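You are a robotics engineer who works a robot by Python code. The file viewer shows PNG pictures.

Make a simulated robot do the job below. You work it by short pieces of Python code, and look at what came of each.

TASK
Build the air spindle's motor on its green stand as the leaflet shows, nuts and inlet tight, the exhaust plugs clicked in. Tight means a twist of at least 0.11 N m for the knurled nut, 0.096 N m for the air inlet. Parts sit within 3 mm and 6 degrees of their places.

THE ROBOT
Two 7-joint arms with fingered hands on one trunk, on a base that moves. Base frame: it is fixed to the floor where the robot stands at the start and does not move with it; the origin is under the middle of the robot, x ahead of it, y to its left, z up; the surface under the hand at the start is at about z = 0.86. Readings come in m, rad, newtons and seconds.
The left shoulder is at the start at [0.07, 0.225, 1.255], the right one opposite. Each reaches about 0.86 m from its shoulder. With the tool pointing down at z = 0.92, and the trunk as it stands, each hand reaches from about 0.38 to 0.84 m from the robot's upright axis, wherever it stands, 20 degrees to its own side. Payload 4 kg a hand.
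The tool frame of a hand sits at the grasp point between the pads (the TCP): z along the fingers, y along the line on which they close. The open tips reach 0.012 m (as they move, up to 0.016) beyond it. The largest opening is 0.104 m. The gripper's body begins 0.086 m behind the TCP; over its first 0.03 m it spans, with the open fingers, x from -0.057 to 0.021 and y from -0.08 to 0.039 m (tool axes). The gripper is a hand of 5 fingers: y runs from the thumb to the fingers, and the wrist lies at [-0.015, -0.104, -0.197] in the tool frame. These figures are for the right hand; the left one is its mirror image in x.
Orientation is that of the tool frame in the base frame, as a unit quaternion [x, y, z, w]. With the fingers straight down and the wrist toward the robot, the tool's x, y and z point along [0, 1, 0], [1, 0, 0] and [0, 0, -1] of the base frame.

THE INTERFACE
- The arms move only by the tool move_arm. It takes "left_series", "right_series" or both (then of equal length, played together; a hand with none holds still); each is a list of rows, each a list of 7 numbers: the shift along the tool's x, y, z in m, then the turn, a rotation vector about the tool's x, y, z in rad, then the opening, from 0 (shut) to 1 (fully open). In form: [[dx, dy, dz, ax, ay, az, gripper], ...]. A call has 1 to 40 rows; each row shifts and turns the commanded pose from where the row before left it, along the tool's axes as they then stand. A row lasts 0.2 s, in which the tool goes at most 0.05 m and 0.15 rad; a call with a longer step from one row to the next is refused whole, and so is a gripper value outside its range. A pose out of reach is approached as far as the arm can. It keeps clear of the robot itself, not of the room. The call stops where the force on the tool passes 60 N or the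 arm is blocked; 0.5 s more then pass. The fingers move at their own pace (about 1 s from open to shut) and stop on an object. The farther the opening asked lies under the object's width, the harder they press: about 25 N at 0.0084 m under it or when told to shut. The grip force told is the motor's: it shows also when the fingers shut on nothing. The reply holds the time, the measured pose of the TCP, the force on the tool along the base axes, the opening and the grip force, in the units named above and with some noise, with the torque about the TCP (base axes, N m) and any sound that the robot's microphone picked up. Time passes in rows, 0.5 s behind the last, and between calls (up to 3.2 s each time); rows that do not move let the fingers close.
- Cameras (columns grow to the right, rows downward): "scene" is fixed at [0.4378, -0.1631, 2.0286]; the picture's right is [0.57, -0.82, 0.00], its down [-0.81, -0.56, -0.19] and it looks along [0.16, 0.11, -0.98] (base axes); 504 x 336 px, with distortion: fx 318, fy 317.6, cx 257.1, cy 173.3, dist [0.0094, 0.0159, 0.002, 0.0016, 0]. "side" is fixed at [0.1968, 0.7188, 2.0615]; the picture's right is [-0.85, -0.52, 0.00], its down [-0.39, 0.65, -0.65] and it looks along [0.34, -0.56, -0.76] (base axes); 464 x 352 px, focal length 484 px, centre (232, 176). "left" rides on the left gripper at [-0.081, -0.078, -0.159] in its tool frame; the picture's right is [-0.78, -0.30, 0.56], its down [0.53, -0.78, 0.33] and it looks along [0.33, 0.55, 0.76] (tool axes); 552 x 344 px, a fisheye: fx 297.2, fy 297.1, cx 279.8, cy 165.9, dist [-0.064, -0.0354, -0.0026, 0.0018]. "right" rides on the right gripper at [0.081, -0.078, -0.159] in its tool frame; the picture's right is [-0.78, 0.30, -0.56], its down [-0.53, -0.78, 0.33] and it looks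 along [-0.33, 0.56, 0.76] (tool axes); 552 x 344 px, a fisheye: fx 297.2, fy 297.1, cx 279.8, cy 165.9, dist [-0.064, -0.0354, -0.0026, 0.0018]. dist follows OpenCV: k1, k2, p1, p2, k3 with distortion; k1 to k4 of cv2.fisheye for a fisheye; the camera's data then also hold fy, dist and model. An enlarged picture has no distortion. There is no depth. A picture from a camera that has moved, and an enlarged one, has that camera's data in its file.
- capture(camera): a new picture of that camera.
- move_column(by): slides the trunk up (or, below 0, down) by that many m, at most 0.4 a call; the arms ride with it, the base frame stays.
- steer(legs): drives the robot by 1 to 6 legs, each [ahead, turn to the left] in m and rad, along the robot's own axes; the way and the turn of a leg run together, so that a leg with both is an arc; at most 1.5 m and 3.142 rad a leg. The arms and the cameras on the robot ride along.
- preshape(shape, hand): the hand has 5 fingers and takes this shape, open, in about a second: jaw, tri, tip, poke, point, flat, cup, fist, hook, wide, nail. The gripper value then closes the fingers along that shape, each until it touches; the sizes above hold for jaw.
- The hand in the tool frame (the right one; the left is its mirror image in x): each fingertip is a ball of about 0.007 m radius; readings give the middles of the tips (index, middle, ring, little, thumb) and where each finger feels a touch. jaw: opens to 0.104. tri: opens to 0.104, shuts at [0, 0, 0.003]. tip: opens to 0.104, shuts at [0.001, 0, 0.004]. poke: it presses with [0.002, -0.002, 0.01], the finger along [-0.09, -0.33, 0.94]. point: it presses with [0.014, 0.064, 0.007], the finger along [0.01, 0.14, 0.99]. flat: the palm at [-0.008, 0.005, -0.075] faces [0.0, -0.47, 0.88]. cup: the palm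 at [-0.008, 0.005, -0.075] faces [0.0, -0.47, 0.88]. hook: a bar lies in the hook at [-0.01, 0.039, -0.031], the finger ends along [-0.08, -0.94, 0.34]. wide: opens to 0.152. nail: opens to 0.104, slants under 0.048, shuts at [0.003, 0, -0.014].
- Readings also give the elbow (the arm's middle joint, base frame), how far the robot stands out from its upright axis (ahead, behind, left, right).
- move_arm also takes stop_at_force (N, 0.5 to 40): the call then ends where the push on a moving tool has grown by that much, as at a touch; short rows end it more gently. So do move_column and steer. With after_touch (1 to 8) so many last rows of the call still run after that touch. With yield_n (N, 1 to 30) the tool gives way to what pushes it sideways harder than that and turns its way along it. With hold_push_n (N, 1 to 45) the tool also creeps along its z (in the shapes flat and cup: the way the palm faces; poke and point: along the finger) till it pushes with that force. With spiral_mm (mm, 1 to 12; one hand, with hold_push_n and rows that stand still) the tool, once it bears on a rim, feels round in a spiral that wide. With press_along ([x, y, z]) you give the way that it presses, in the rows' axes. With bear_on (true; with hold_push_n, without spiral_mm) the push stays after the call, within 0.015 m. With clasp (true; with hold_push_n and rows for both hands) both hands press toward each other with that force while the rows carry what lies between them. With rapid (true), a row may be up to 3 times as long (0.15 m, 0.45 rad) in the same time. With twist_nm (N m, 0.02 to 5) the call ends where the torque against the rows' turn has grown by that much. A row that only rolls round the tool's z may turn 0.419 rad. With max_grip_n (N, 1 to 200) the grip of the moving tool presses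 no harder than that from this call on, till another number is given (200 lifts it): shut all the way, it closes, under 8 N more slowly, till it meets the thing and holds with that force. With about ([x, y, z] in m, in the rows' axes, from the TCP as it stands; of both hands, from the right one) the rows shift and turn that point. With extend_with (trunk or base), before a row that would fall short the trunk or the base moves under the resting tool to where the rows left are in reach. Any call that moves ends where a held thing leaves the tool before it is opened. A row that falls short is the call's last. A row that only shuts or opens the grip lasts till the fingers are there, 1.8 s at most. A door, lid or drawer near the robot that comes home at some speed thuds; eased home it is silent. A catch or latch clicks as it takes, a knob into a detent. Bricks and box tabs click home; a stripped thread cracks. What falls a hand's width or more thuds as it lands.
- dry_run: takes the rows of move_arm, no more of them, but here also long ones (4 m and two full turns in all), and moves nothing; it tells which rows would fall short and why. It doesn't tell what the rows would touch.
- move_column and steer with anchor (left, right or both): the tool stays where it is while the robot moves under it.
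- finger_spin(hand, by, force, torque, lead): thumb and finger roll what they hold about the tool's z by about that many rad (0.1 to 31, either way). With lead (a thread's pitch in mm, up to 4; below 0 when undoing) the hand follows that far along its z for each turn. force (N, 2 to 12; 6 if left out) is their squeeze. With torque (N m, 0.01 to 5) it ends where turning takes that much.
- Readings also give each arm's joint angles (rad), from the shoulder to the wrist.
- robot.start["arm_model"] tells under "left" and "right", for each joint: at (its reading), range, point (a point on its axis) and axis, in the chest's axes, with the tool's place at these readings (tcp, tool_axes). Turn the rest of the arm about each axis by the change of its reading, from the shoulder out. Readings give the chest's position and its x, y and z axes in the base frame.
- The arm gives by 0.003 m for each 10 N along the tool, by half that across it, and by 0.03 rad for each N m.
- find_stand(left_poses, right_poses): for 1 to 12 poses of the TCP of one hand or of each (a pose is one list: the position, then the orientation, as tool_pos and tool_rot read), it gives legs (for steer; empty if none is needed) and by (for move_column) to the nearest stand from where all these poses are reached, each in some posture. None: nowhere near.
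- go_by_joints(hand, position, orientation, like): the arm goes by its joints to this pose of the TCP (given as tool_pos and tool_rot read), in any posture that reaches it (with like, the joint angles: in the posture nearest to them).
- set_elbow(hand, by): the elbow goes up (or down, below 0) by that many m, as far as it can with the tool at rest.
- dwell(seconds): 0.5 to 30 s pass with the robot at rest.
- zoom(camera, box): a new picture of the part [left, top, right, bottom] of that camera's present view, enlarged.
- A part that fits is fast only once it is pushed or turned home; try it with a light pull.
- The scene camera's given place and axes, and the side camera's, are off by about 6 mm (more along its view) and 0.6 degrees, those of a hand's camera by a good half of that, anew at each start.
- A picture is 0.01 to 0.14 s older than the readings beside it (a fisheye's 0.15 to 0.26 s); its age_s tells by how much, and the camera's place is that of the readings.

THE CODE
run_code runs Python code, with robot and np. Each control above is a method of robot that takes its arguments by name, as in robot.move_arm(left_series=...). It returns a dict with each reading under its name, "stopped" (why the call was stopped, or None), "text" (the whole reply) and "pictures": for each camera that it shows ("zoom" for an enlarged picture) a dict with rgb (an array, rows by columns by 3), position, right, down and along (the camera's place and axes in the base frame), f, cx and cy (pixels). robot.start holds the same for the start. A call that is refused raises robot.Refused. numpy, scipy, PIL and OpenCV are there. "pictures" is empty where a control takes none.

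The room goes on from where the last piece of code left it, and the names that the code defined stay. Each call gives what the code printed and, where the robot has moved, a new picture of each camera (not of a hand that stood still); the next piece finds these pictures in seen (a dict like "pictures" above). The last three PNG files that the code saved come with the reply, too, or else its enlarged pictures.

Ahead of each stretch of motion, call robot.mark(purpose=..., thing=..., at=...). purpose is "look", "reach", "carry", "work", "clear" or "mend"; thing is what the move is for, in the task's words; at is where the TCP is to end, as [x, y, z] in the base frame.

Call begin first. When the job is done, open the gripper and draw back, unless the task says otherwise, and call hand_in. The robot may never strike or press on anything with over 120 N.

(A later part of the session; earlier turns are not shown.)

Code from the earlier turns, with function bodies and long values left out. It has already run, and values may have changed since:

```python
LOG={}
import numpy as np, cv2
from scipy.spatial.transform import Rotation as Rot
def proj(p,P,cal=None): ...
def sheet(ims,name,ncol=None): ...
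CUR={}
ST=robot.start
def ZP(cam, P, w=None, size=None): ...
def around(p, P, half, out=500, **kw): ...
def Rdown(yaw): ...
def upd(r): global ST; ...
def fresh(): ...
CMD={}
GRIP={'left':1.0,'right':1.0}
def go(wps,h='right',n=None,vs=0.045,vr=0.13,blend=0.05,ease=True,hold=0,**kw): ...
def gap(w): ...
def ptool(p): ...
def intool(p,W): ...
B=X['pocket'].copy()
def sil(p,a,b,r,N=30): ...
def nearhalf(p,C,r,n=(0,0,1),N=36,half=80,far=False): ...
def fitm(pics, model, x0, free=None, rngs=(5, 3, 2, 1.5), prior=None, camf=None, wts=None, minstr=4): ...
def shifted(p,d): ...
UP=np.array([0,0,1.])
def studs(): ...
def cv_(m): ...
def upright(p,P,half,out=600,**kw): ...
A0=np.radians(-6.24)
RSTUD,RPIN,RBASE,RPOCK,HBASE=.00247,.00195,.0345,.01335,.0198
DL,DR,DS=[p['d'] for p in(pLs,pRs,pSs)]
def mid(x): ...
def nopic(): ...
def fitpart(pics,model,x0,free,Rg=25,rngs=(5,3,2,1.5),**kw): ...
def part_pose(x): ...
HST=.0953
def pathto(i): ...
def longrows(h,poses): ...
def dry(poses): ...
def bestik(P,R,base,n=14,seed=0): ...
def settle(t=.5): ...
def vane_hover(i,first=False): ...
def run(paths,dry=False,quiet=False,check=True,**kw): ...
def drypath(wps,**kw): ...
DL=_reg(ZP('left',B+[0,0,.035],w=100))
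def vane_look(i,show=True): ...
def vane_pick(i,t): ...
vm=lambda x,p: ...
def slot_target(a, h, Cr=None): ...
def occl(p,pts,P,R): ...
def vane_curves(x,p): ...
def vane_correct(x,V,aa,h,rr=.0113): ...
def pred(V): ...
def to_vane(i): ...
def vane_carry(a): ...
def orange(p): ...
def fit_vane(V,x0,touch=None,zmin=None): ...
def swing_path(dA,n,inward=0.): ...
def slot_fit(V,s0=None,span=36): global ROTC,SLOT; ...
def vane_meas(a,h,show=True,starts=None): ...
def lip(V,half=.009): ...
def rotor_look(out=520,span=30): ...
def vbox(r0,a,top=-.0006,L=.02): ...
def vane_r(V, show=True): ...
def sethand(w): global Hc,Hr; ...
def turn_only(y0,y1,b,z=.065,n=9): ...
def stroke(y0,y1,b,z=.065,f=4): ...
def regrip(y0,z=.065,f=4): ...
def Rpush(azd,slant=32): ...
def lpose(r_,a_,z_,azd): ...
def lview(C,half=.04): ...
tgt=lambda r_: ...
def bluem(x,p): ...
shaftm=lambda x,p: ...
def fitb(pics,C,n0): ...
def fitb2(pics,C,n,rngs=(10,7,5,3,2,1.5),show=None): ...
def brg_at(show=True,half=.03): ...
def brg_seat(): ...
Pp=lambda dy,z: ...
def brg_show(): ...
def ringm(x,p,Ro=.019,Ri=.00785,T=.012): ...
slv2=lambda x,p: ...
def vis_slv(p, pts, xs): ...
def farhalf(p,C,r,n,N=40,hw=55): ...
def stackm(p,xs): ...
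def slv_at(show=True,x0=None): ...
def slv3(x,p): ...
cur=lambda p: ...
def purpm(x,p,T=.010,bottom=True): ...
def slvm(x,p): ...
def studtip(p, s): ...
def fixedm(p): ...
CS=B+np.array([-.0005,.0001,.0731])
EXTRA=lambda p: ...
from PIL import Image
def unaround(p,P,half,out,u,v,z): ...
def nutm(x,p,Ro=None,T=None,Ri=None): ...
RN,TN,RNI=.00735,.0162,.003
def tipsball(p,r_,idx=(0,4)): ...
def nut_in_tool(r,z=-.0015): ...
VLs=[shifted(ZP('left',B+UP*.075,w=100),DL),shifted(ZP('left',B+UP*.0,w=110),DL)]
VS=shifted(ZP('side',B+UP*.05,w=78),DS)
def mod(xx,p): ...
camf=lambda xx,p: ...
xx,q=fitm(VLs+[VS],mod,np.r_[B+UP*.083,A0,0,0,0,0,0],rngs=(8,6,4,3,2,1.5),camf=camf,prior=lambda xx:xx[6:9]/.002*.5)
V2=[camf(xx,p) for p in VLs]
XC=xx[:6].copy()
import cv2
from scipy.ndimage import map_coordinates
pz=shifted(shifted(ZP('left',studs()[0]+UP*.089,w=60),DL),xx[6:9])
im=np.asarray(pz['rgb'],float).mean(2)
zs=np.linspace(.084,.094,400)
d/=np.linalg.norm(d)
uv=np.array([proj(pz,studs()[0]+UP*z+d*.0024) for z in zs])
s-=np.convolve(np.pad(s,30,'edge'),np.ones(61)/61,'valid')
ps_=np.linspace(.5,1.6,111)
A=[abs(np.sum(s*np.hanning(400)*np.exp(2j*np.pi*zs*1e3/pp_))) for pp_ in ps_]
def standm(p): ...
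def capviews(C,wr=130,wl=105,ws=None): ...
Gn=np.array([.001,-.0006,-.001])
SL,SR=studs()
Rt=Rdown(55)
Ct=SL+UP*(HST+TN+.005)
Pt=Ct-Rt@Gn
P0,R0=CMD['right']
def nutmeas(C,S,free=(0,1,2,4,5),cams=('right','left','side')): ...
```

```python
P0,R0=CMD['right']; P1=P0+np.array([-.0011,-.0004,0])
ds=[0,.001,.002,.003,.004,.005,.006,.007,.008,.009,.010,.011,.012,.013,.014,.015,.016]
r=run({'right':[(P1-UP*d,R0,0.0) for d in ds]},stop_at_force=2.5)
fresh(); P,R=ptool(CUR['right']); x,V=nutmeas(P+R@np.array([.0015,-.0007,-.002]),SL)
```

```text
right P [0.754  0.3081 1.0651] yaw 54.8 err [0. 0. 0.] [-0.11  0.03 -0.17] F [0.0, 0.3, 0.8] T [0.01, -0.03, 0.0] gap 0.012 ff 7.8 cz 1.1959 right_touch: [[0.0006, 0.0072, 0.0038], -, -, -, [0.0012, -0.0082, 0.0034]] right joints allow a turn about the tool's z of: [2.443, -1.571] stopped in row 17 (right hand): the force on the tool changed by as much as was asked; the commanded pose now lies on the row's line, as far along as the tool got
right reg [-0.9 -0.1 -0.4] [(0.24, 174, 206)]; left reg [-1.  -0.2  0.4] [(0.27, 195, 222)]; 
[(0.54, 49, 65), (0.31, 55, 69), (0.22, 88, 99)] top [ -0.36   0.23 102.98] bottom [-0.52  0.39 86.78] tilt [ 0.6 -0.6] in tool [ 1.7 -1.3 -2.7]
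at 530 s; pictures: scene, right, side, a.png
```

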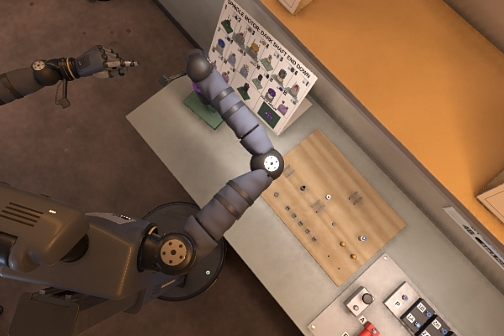

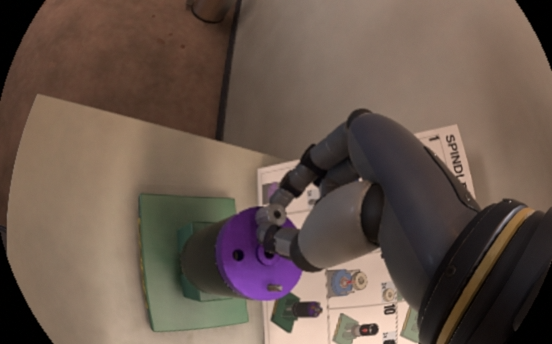

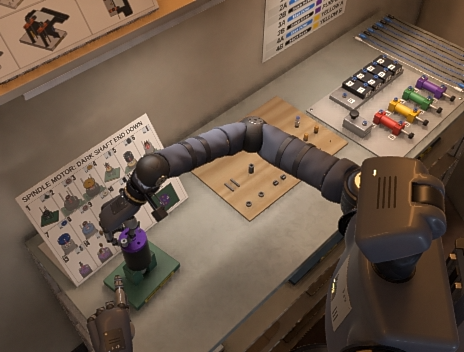

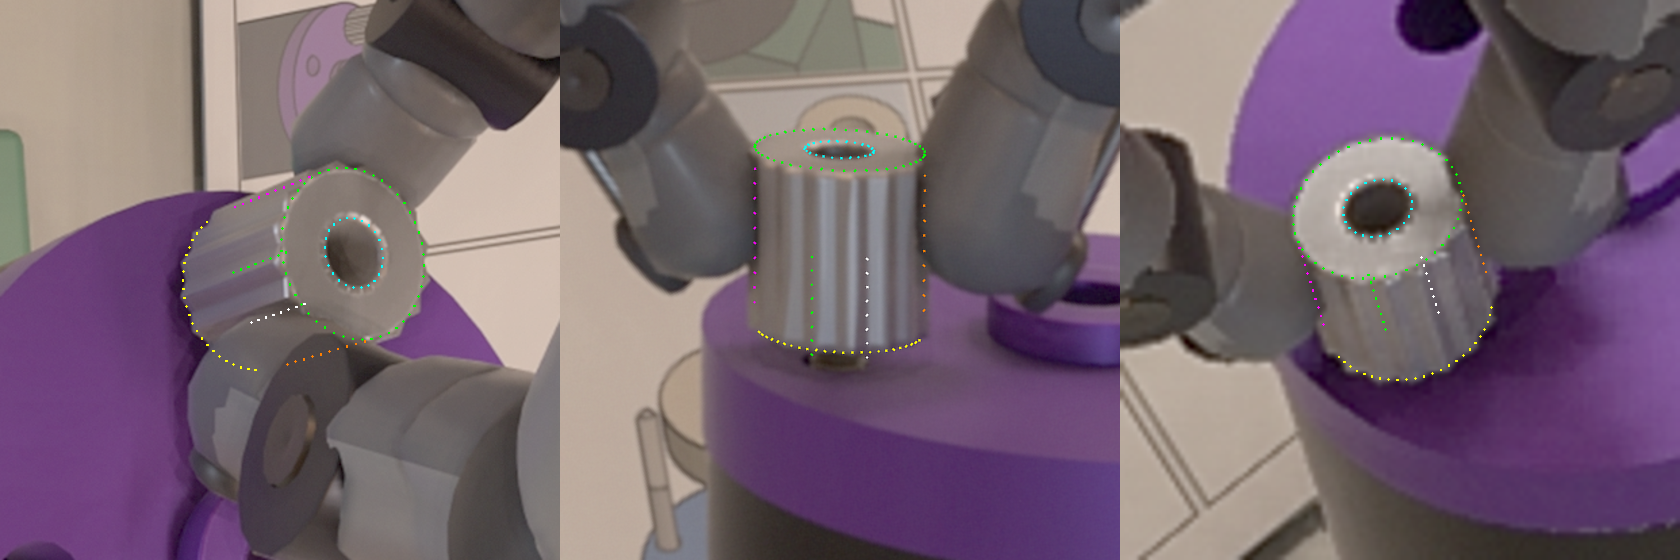

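```python
robot.mark(purpose='work',thing='knurled nut',at=list(np.round(SL+UP*.097,4)))
def turnpath(deg,step=12,g_=0.0,ax=None,dz=0):
    P0,R0=CMD['right']; ax=P0+R0@np.array([.001,-.0007,0]) if ax is None else ax; n=int(np.ceil(abs(deg)/step)); o=[]
    for i in range(1,n+1):
        Q=Rot.from_euler('z',deg*i/n,degrees=True).as_matrix(); o.append((ax+Q@(P0-ax)-UP*dz*i/n,Q@R0,g_))
    return o
pth=turnpath(-61,step=9); pth=[(CMD['right'][0],CMD['right'][1],0.0)]+pth+[pth[-1]]*2
r=run({'right':pth},hold_push_n=3); print(r['text'][-400:])
fresh(); P,R=ptool(CUR['right']); x,V=nutmeas(SL+UP*.1028,SL,free=(0,1,2))
```

```text
right P [0.7525 0.3061 1.065 ] yaw -6.0 err [0. 0. 0.] [-0.17 -0.15 -0.  ] F [-0.2, -0.4, 2.7] T [0.0, 0.01, 0.02] gap 0.0121 ff 7.7 cz 1.1959 right_mean force: [-0.75, -0.97, 2.37] right_touch: [[0.0009, 0.0075, 0.0039], -, -, -, [0.0008, -0.0089, 0.0023]] right joints allow a turn about the tool's z of: [1.396, -2.793]
, -1.321, 1.546, 0.867, -1.805, 1.487]
right_elbow: [0.6161, 0.0014, 1.1899]
right joints allow a turn about the tool's z of: [1.396, -2.793]
trunk travel left (down, up): [-0.691, 0.249]
robot x, y, heading: [0.1331, 0.1612, 0.411]
stands out: [0.669, 0.27, 0.565, 0.412]
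chest position: [0.132, 0.1602, 1.1959]
chest axes: [[0.9154, 0.4027, 0.0003], [-0.4027, 0.9154, 0.0], [-0.0002, -0.0001, 1.0]]
right reg [-1.4 -1.4 -0.9] [(0.17, 157, 166)]; left reg [-1.1  0.   0.4] [(0.28, 207, 235)]; 
[(0.6, 43, 70), (0.34, 42, 51), (0.38, 62, 70)] top [ -0.38   0.4  102.88] bottom [-0.38  0.4  86.68] tilt [0. 0.] in tool [ 1.3 -1.4 -3.4]
at 533 s; pictures: scene, right, side, a.png
```

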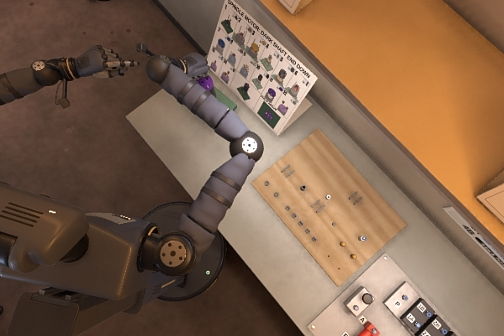

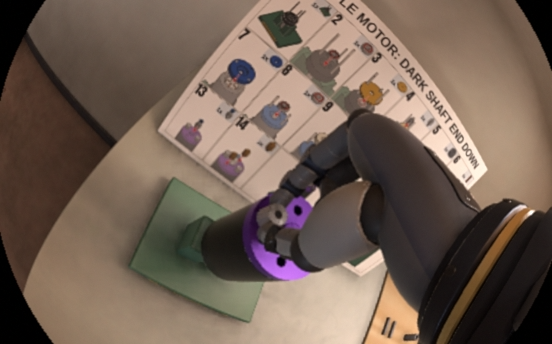

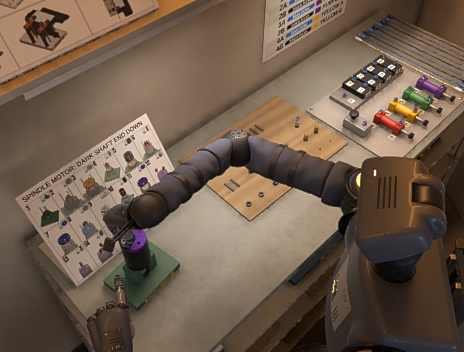

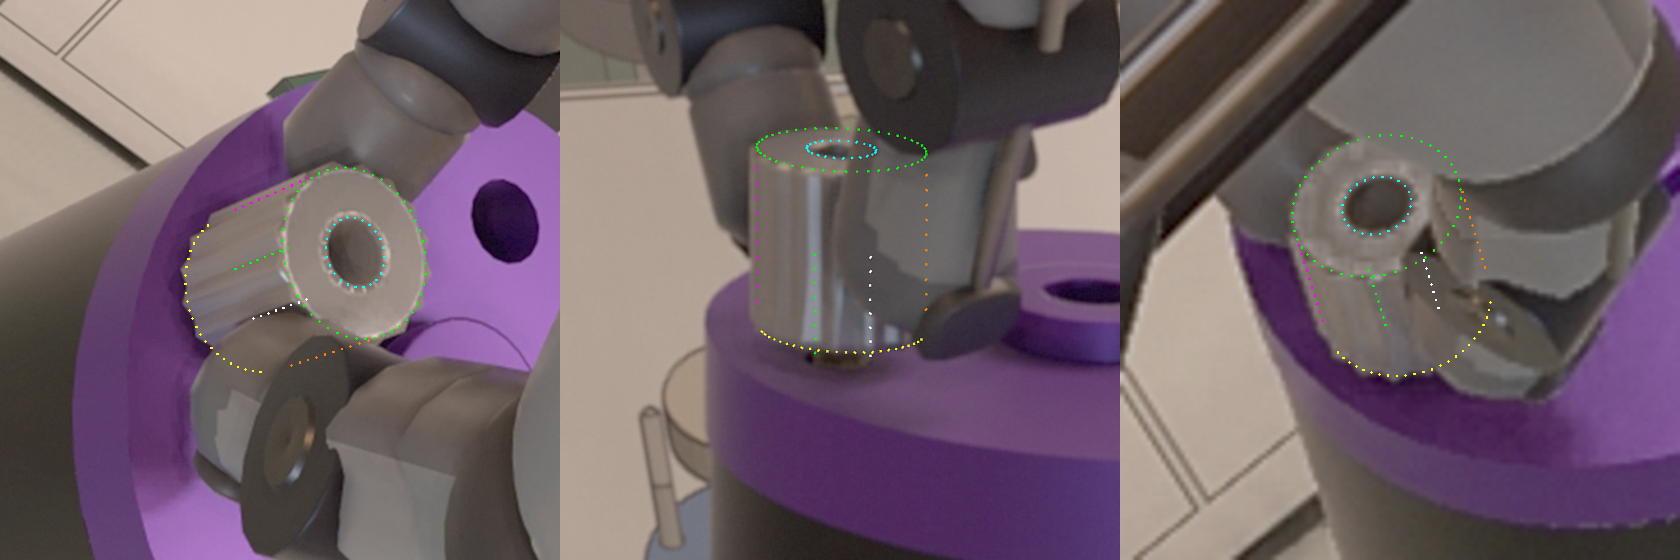

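```python
t0=ST['time_s']
r=upd(robot.finger_spin(hand='right',by=6.3,force=6,torque=0.05,lead=0.4))
print(r['time_s']-t0, r['stopped']); print('\n'.join(l for l in r['text'].split('\n') if not l.startswith('left') and 'chest' not in l))
x,V=nutmeas(SL+UP*.1022,SL,free=(0,1,2))
```

```text
18.600000000000023 None
time_s: 551.1
right_tool_pos: [0.7534, 0.3067, 1.0637]
right_tool_rot: [0.743, 0.669, -0.001, 0.001]
right_force: [-0.9, 0.5, 0.3]
right_torque: [0.03, 0.03, 0.0]
right_finger_gap: 0.0202
right_finger_force: 0.1
right_shape: tip
right_fingertips: [[0.0074, 0.0148, 0.0039], [-0.009, -0.0036, -0.0522], [-0.0249, -0.0062, -0.059], [-0.0363, -0.0074, -0.0645], [-0.0053, -0.0173, 0.0032]]
right_joint angles: [1.538, 0.41, -1.323, 1.545, 0.866, -1.803, 1.485]
right_elbow: [0.6166, 0.0032, 1.1927]
trunk travel left (down, up): [-0.691, 0.249]
robot x, y, heading: [0.1331, 0.1612, 0.411]
stands out: [0.672, 0.27, 0.565, 0.411]
fingers rolled: 6.353
strokes: 9
right reg [ 0.5 -0.1  0.9] [(0.15, 144, 159)]; left reg [-1.2 -0.2  0.5] [(0.26, 177, 206)]; 
[(0.54, 50, 77), (0.44, 47, 59), (0.31, 70, 84)] top [ -0.35   0.34 101.82] bottom [-0.35  0.34 85.62] tilt [0. 0.] in tool [ 0.7 -1.4 -3.9]
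at 551 s; pictures: scene, right, side, a.png
```

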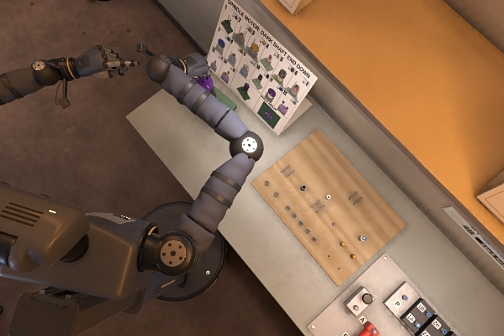

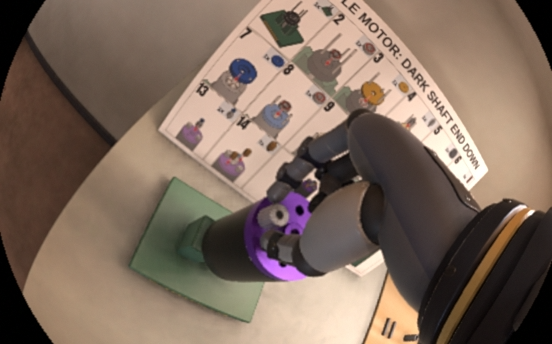

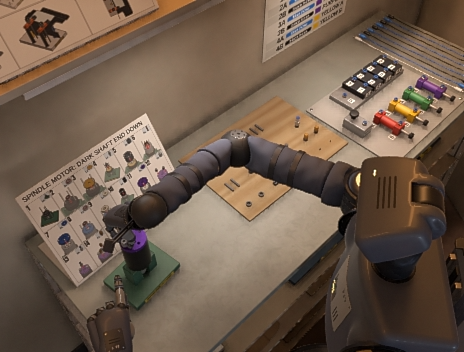

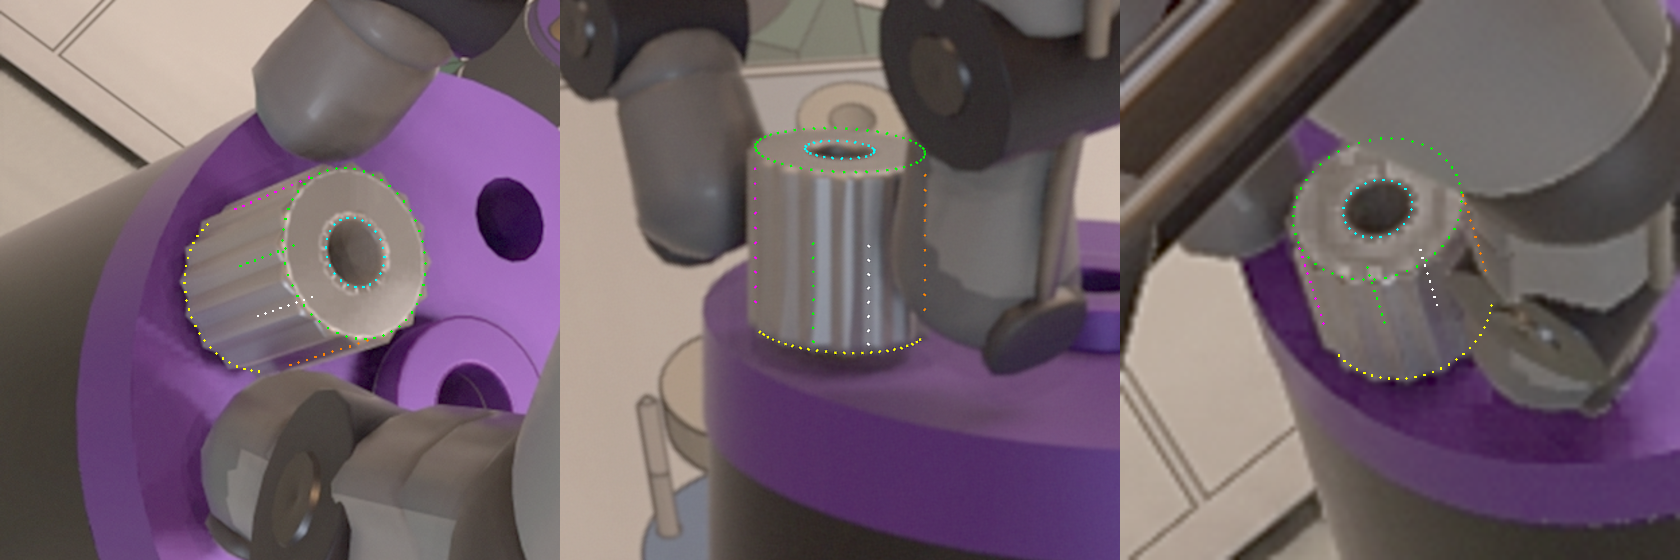

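```python
def spin(**kw):
    t0=ST['time_s']; r=upd(robot.finger_spin(hand='right',**kw))
    print('dt %.1f'%(r['time_s']-t0), r['stopped']); print('\n'.join(l for l in r['text'].split('\n') if not l.startswith(('left','chest','trunk','robot x','stands','right_joint','right_elbow','right_shape','time_s'))))
    return r
r=spin(by=19,force=6,torque=0.05,lead=0.15)
x,V=nutmeas(SL+UP*.100,SL,free=(0,1,2))
```

```text
dt 56.4 the twist at the wrist rose to the torque asked for
right_tool_pos: [0.7525, 0.3073, 1.0626]
right_tool_rot: [0.789, 0.615, -0.003, 0.001]
right_force: [0.3, -0.7, -1.0]
right_mean force: [0.16, -0.13, -0.26]
right_torque: [-0.02, -0.01, -0.01]
right_finger_gap: 0.016
right_finger_force: 0.1
right_fingertips: [[-0.0005, 0.0169, 0.0053], [-0.0087, -0.0048, -0.0481], [-0.0247, -0.0081, -0.0562], [-0.0358, -0.0096, -0.0631], [-0.0012, -0.0169, 0.0032]]
fingers rolled: 14.87
strokes: 20
stopped: the twist at the wrist rose to the torque asked for
right reg [-0.1 -1.3 -0.5] [(0.26, 131, 150)]; left reg [-1.5 -0.3  0.7] [(0.33, 184, 230)]; 
[(0.35, 27, 34), (0.44, 14, 22), (0.78, 14, 36)] top [ -3.27   5.4  102.04] bottom [-3.27  5.4  85.84] tilt [0. 0.] in tool [ 4.  -5.6 -4.8]
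at 607 s; pictures: scene, right, side, a.png
```

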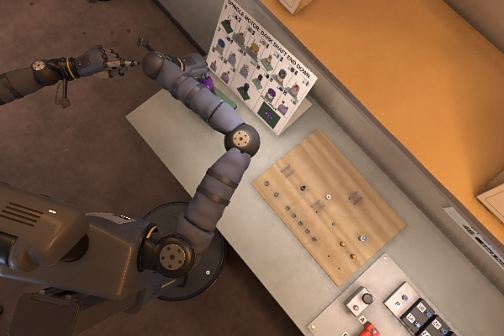

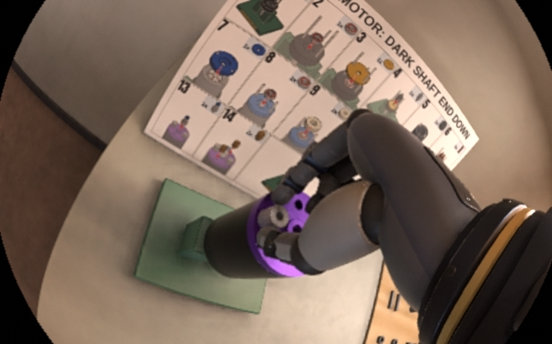

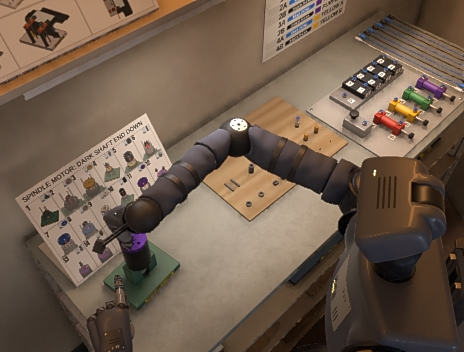

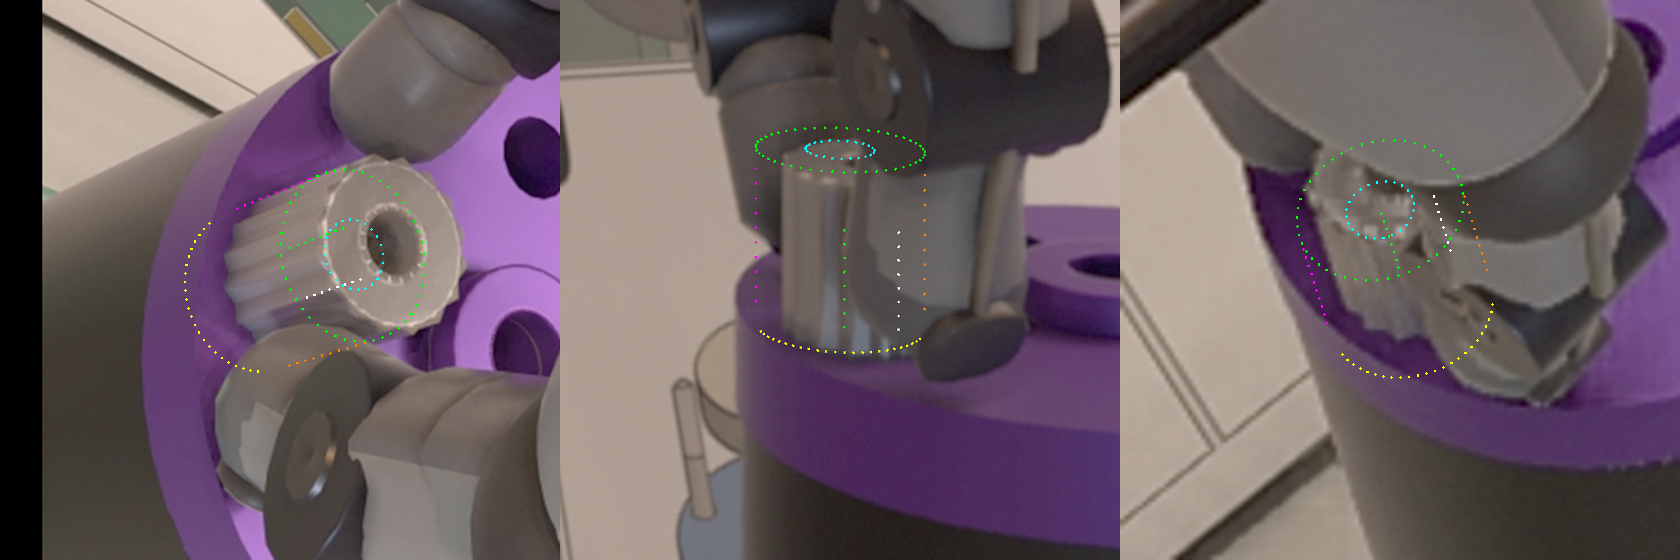

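```python
def nutmeas(C,S,free=(0,1,2,4,5),cams=('right','left','side'),co=True):
    V=capviews(C); pp=[V[c] for c in cams]
    x,q=(fitpart if co else fitm)(pp,nutm,np.r_[C,0,0,0],free,rngs=(8,5,3,2,1.5) if co else (5,3,2,1.5)); n=part_pose(x)[1][:,2]
    print(q,'top',np.round((x[:3]-S)*1e3,2),'bottom',np.round((x[:3]-n*TN-S)*1e3,2),'tilt',np.round(np.degrees(x[4:6]),1),'in tool',np.round(intool(V['right'],x[:3])*1e3,1))
    Cv=x[:3]-UP*.012; st=lambda p:sil(p,S+UP*.084,S+UP*.093,.0024,8)
    sheet([around(V['right'],Cv,.025,560,curves=cv_(nutm(x,V['right'])+st(V['right'])),gam=.6),upright(V['left'],Cv,.025,560,curves=cv_(nutm(x,V['left'])+st(V['left'])),gam=.6),around(V['side'],Cv,.025,560,curves=cv_(nutm(x,V['side'])+st(V['side'])),gam=.6)],'a.png')
    return x,V
x,V=nutmeas(SL+np.array([-.00035,.00035,.0998]),SL,free=(0,1,2),co=False)
V_before=V
```

```text
right reg [-0.1 -1.3 -0.4] [(0.24, 134, 152)]; left reg [-1.5 -0.3  0.7] [(0.32, 183, 227)]; 
[(0.56, 50, 78), (0.32, 25, 27), (0.37, 29, 41)] top [ -0.64   0.5  100.42] bottom [-0.64  0.5  84.22] tilt [0. 0.] in tool [-0.1 -1.8 -3.1]
at 607 s; pictures: a.png
```

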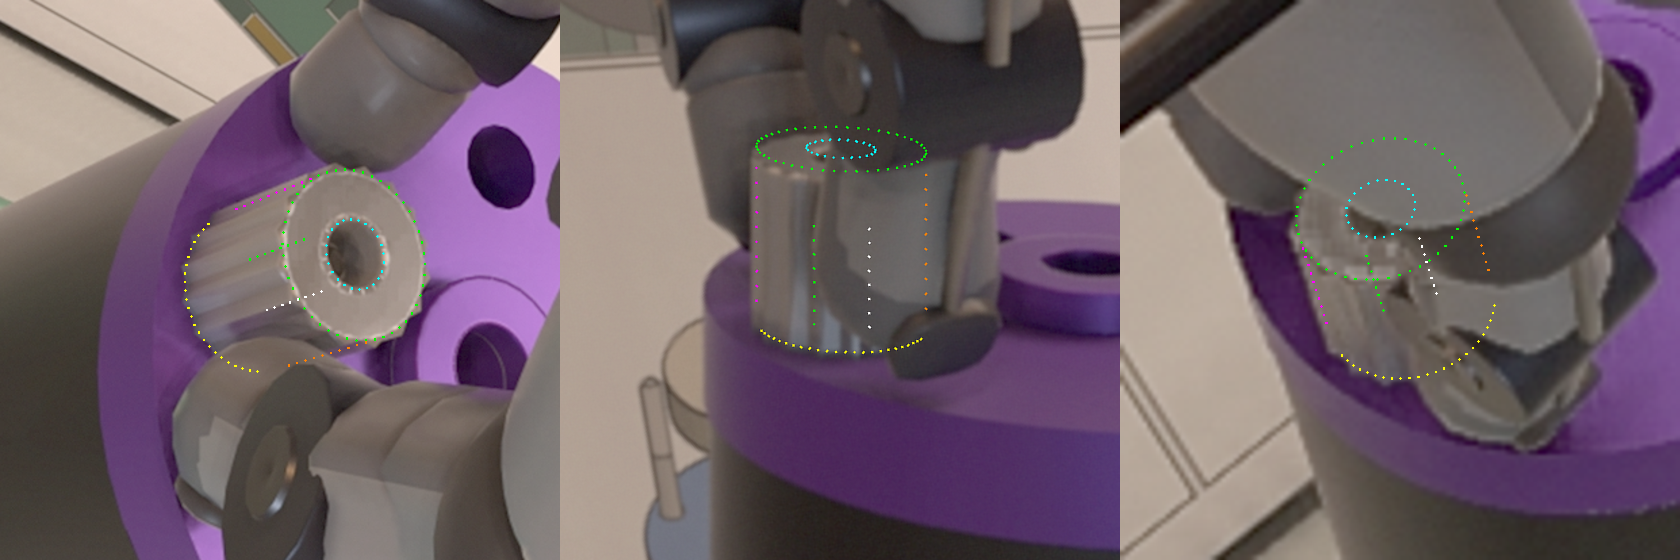

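```python
pl=V['left']; Cf=SL+np.array([-.0003,.0003,.08355])
cs=[nearhalf(pl,Cf,.0078,N=24,half=90),nearhalf(pl,Cf+UP*.0164,.0074,N=24,half=90)]
sheet([upright(pl,Cf+UP*.007,.014,800,gam=.6),upright(pl,Cf+UP*.007,.014,800,gam=.6,curves=cv_(cs))],'a.png')
```

```text
at 607 s; pictures: a.png
```

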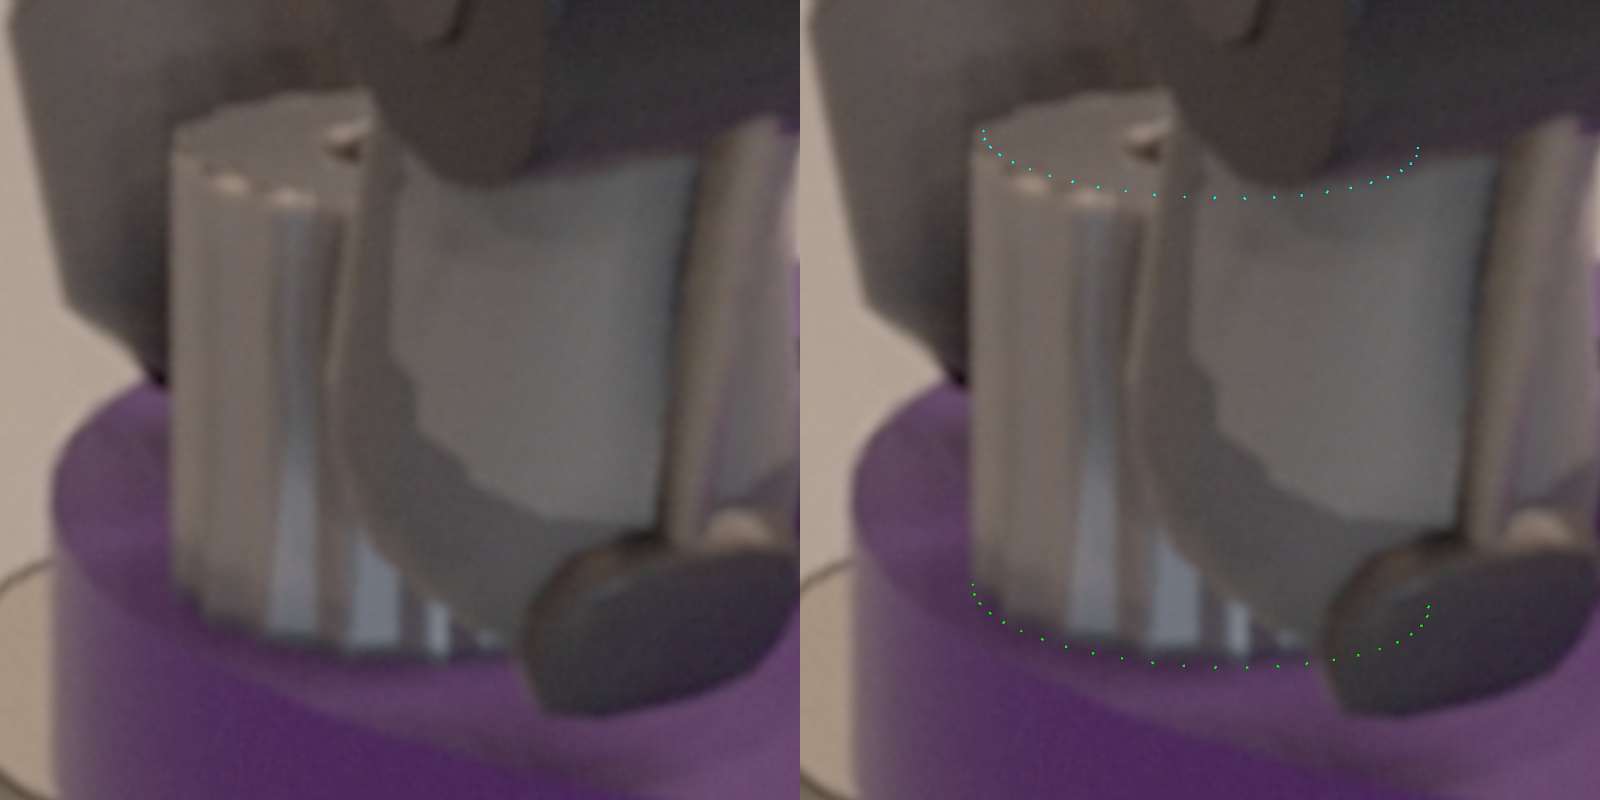

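```python
fresh(); P0,R0=ptool(V['right']); Pr,Rr=ptool(CUR['right']); CMD['right']=(Pr,Rr); GRIP['right']=gap(.016)
it=intool(V['right'],SL+np.array([-.00035,.00035,.0998])); print(it*1e3)
P1=Pr+Rr@np.array([it[0]-.0005,it[1]+.0008,0])+UP*.0005
r=run({'right':[(P1,Rr,gap(.016)),(P1,Rr,0.0),(P1,Rr,0.0),(P1,Rr,0.0)]},max_grip_n=25); print(r['right_fingertips'])
pth=turnpath(-45,step=1.5)
r=run({'right':pth},twist_nm=0.15,check=False); print(r['right_fingertips']); print(r['text'][-300:])
```

```text
[-0.215  -1.5082 -2.5257]
right P [0.7518 0.3088 1.0636] yaw -14.1 err [-0.3 -0.2  0.5] [ 0.04 -0.08  0.01] F [-1.3, -0.1, 0.2] T [-0.01, -0.03, 0.02] gap 0.0089 ff 25.2 cz 1.1959 right_mean force: [-0.93, 0.43, -0.29] right_touch: [[0.0016, 0.0068, 0.0033], -, -, -, [-0.0002, -0.0078, 0.0027]] right joints allow a turn about the tool's z of: [1.396, -2.793]
[[0.002, 0.0111, 0.0036], [-0.0079, -0.0035, -0.0554], [-0.0249, -0.0073, -0.0642], [-0.0361, -0.0073, -0.0691], [-0.0013, -0.0129, 0.0022]]
right P [0.7591 0.3047 1.0627] yaw -59.5 err [ 8.  -4.3 -0.4] [-0.19 -0.03 -0.37] F [11.4, -3.0, 0.2] T [-0.02, -0.03, -0.02] gap 0.0042 ff 24.8 cz 1.1942 right_touch: [[0.0017, 0.0017, 0.0027], -, -, -, -] right joints allow a turn about the tool's z of: [0.524, -3.665]
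[[0.0024, 0.0045, 0.0021], [-0.0074, -0.0023, -0.0581], [-0.0252, -0.0047, -0.0653], [-0.0366, -0.0051, -0.0706], [0.0091, 0.0033, -0.0017]]
bout the tool's z of: [0.524, -3.665]
trunk travel left (down, up): [-0.691, 0.249]
robot x, y, heading: [0.1331, 0.1612, 0.411]
stands out: [0.662, 0.27, 0.563, 0.319]
chest position: [0.1357, 0.1597, 1.1942]
chest axes: [[0.9154, 0.4025, -0.0019], [-0.4025, 0.9154, 0.0015], [0.0023, -0.0006, 1.0]]
at 616 s; pictures: scene, right, side
```

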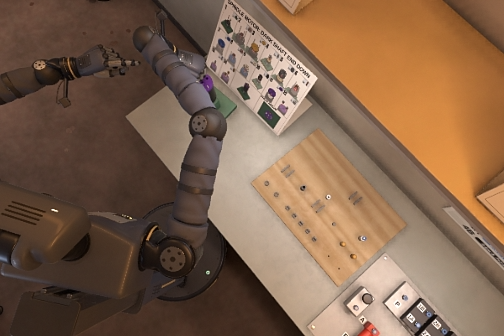

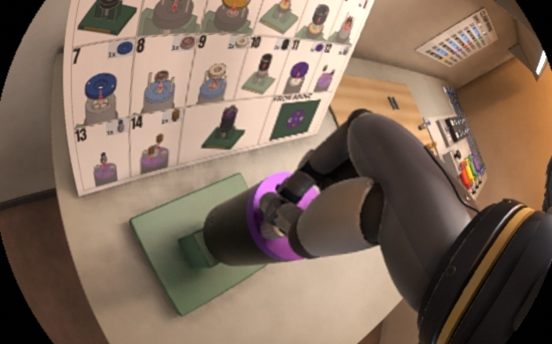

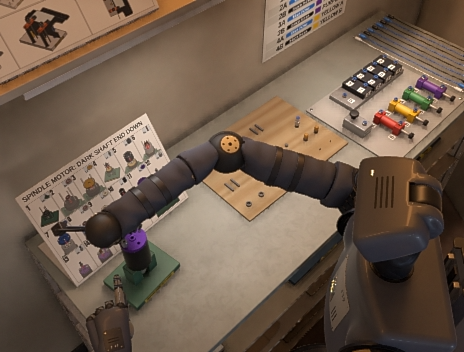

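```python
V=capviews(SL+UP*.095); print(intool(V['right'],SL+UP*.0998)*1e3)
Cv=SL+UP*.095
sheet([around(LOG['capright'],Cv,.04,620,gam=.6),upright(LOG['capleft'],Cv,.04,620,gam=.6),around(LOG['capside'],Cv,.04,620,gam=.6)],'a.png')
```

```text
right reg [-1.6 -0.9  0.4] [(0.15, 117, 134)]; left reg [-0.8  0.1  2.3] [(0.34, 202, 243)]; 
[-4.4355 -6.3549 -2.9833]
at 616 s; pictures: a.png
```

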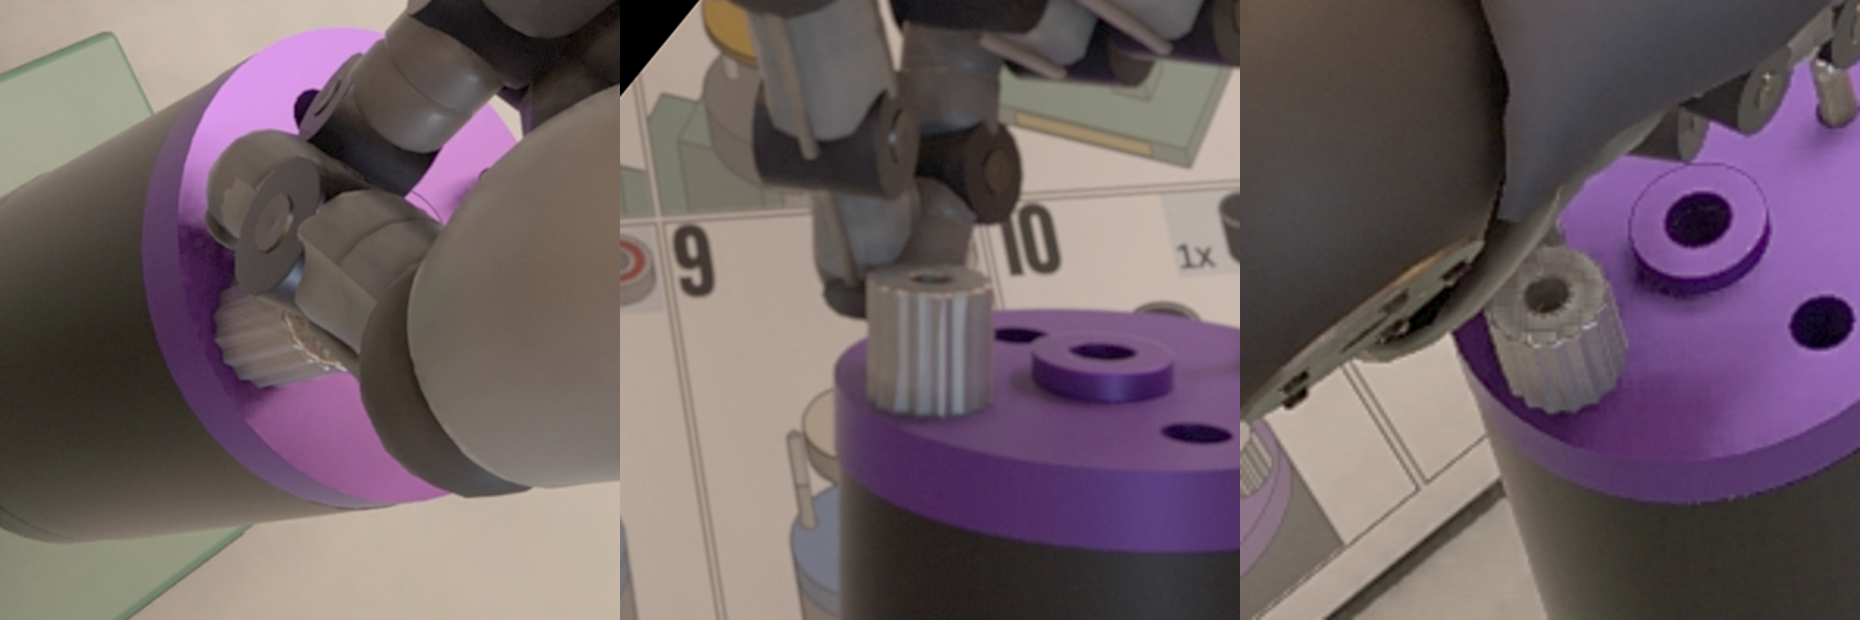

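```python
robot.mark(purpose='mend',thing='knurled nut',at=list(np.round(SL+UP*.098,4)))
Pc,Rc=CMD['right']; fresh(); P0,R0=ptool(CUR['right']); print((P0-Pc)*1e3)
NL=SL+np.array([-.00035,.00035,.0998])
# go to where the hand stands (plus 1 mm), so that the finger unloads; then rise
Pu=P0+(P0-Pc)*[.1,.1,0]
r=run({'right':[(Pc+(Pu-Pc)*.5,R0,0.0),(Pu,R0,0.0),(Pu+UP*.004,R0,0.0),(Pu+UP*.010,R0,0.0),(Pu+UP*.017,R0,0.0),(Pu+UP*.020,R0,gap(.026)),(Pu+UP*.020,R0,gap(.026))]},check=False); print(r['right_fingertips'])
Rk=Rdown(0); Ph=NL-Rk@np.array([.0005,-.0008,.017]); g=gap(.026)
r=go([(Ph,Rk,g)],hold=2); print(r['right_fingertips'])
V=capviews(NL); it=intool(V['right'],NL); print(it*1e3)
sheet([around(LOG['capright'],NL,.04,620,gam=.6,curves=cv_(nutm(np.r_[NL,0,0,0],V['right']))),upright(LOG['capleft'],NL,.04,620,gam=.6),around(LOG['capside'],NL,.04,620,gam=.6)],'a.png')
```

```text
[ 9.1892 -3.3584 -1.7972]
right P [0.7607 0.3041 1.0627] yaw -60.1 err [0. 0. 0.] [-0.17  0.01 -0.58] F [3.6, -2.9, -0.9] T [-0.01, 0.01, 0.01] gap 0.0016 ff 24.7 cz 1.1938 right joints allow a turn about the tool's z of: [0.524, -3.665] stopped in row 2 (right hand): the held thing left the tool; the commanded pose is now the measured one
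[[0.0021, 0.0014, 0.0019], [-0.0074, -0.0023, -0.0581], [-0.0252, -0.0047, -0.0653], [-0.0366, -0.0051, -0.0706], [0.0092, 0.0021, -0.0013]]
right P [0.7504 0.3082 1.0821] yaw -0.1 err [-1.8  0.3  0.4] [-0.08 -0.4  -0.08] F [-0.1, 0.2, 0.3] T [-0.01, 0.0, 0.01] gap 0.0248 ff 0.1 cz 1.1934 right_mean force: [-0.48, -0.26, -0.1] right joints allow a turn about the tool's z of: [1.571, -2.618]
[[0.0011, 0.0198, 0.0038], [-0.0092, -0.0044, -0.047], [-0.0254, -0.0073, -0.0549], [-0.0358, -0.0073, -0.0624], [0.0004, -0.0228, 0.0043]]
right reg [-1.6 -0.1 -0.6] [(0.2, 144, 182)]; left reg [-2.2 -0.1  1.2] [(0.38, 198, 245)]; 
[-0.3425  1.6786 17.1178]
at 620 s; pictures: scene, right, side, a.png
```

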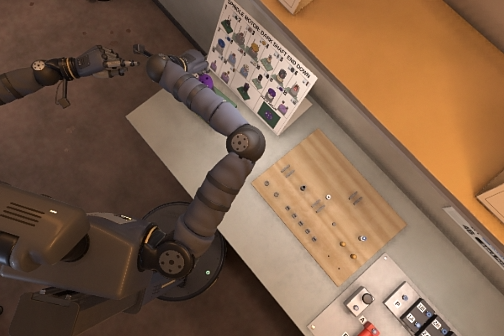

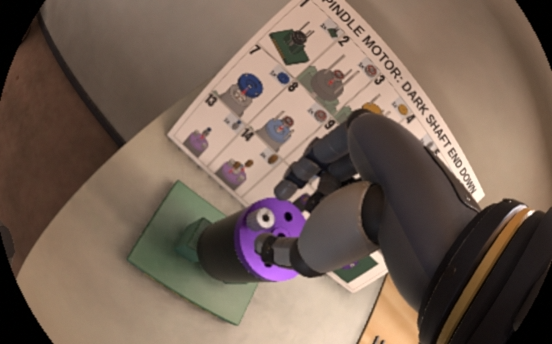

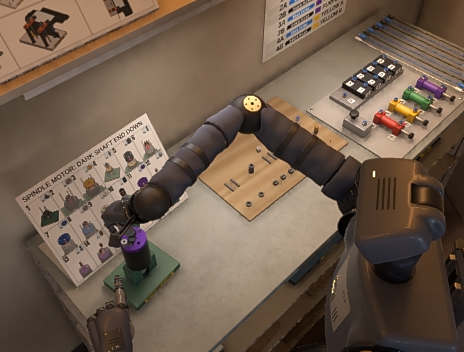

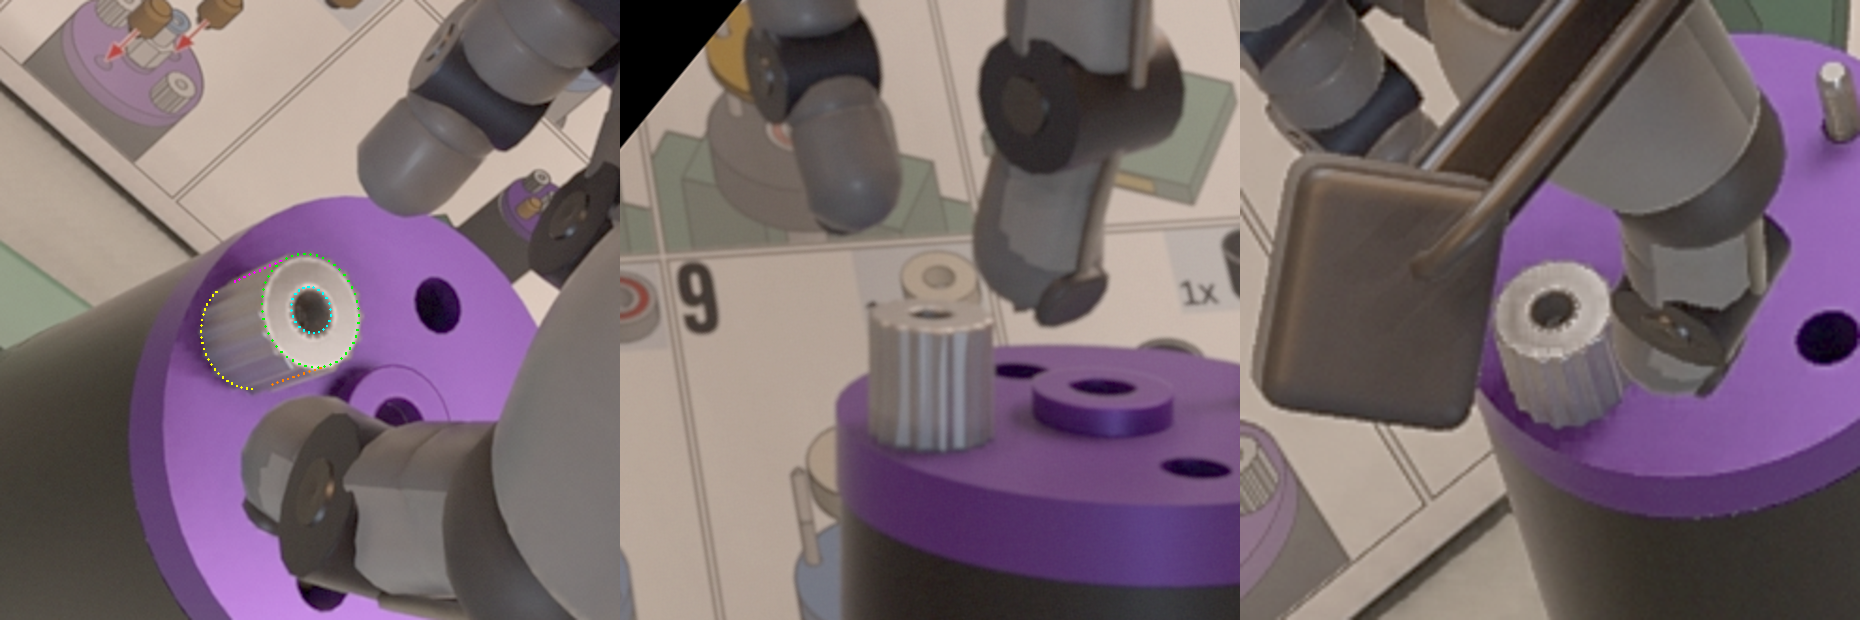

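```python
def knurl(p,C,show=False,N=None):
    im=cv2.GaussianBlur(np.asarray(p['rgb'],np.float32),(0,0),.8); th=np.radians(np.arange(0,360,1.5)); rs=np.linspace(.0062,.0088,40)
    W=C[None,None]+rs[:,None,None]*np.stack([np.cos(th),np.sin(th),0*th],1)[None]
    uv=np.array([proj(p,w) for w in W.reshape(-1,3)]).reshape(len(rs),len(th),2)
    S=np.stack([map_coordinates(im[...,c],[uv[...,1],uv[...,0]],order=1) for c in range(3)],-1)
    return S
S=knurl(V['right'],NL)
Image.fromarray(np.clip(S,0,255).astype(np.uint8)).resize((1440,320),Image.BICUBIC).save('b.png')
g_=S[16:28].mean((0,2)); F=np.abs(np.fft.rfft(g_-g_.mean())); print(np.argsort(-F[8:40])[:4]+8,F[8:40].round())
sheet([around(V['right'],NL,.012,700,gam=.8)],'a.png')
```

```text
[17 16 18 21] [138. 194. 120.  76. 124. 174. 185. 173. 445. 688. 394. 162. 199. 230. 199. 189.  97.  84.  68.  69. 129. 151. 117.  50. 156. 186. 106. 143. 115.  35.  64.
  60.]
at 620 s; pictures: b.png, a.png
```

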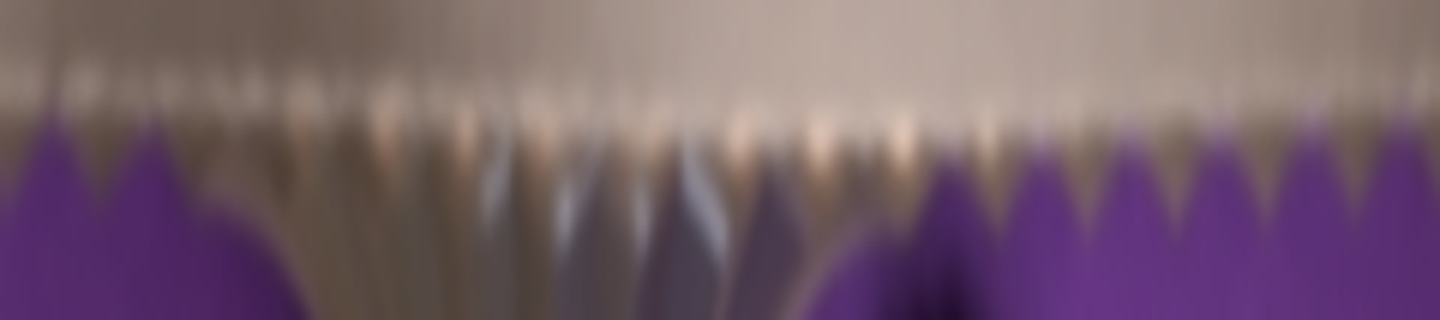

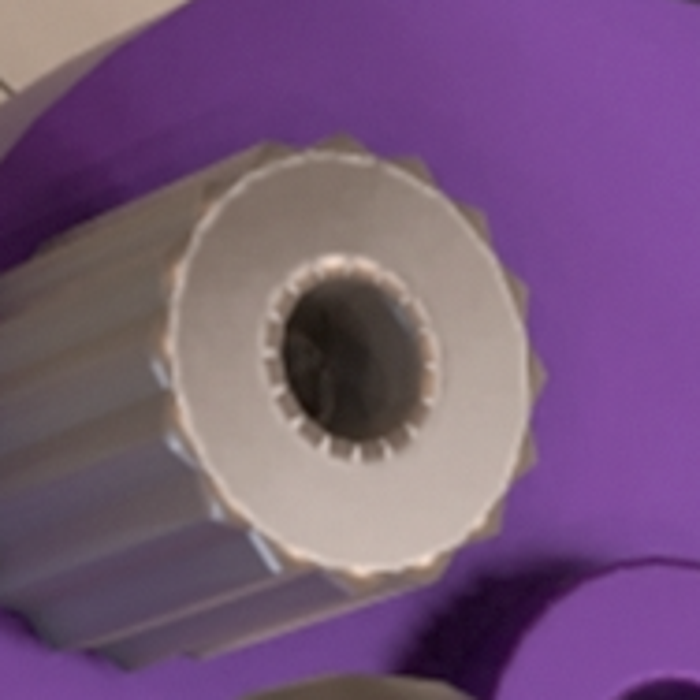

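```python
def phase(p,C,a0=265,a1=385):
    S=knurl(p,C); th=np.arange(0,360,1.5); m=((th-a0)%360)<(a1-a0)
    g_=(S[16:28,:,1]/(S[16:28].mean(2)+1)).mean(0)[m]; t=th[m]; o=np.argsort((t-a0)%360); g_=g_[o]; t=t[o]; g_=(g_-g_.mean())*np.hanning(len(g_))
    z=np.sum(g_*np.exp(1j*np.radians(t)*16)); return round(np.degrees(np.angle(z))/16%22.5,1),round(abs(z),2)
print(phase(V['right'],NL))
robot.mark(purpose='work',thing='knurled nut',at=list(np.round(NL-UP*.002,4)))
P0,R0=CMD['right']; P1=P0+R0@(it-np.array([.0005,-.0008,-.002]))
r=go([(P0+R0@((it-np.array([.0005,-.0008,-.002]))*[1,1,.3]),R0,g),(P1,R0,g)],n=5,hold=2,stop_at_force=4)
V=capviews(NL); it=intool(V['right'],NL); print(it*1e3,phase(V['right'],NL)); nopic()
```

```text
(np.float64(0.8), np.float64(2.07))
right P [0.7512 0.3088 1.0627] yaw -0.2 err [-3.4  1.8  0.1] [-0.08 -0.41 -0.16] F [-0.2, -0.1, 1.3] T [0.0, -0.01, 0.0] gap 0.0248 ff 0.0 cz 1.1934 right_mean force: [0.11, -0.31, -0.01] right joints allow a turn about the tool's z of: [1.571, -2.618]
right reg [-1.5 -1.9  0.5] [(0.21, 141, 159)]; left reg [-0.2 -1.8  0.3] [(0.27, 152, 194)]; 
[ 0.11    0.1331 -2.2283] (np.float64(1.3), np.float64(2.39))
at 622 s; pictures: scene, right, side, a.png
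```

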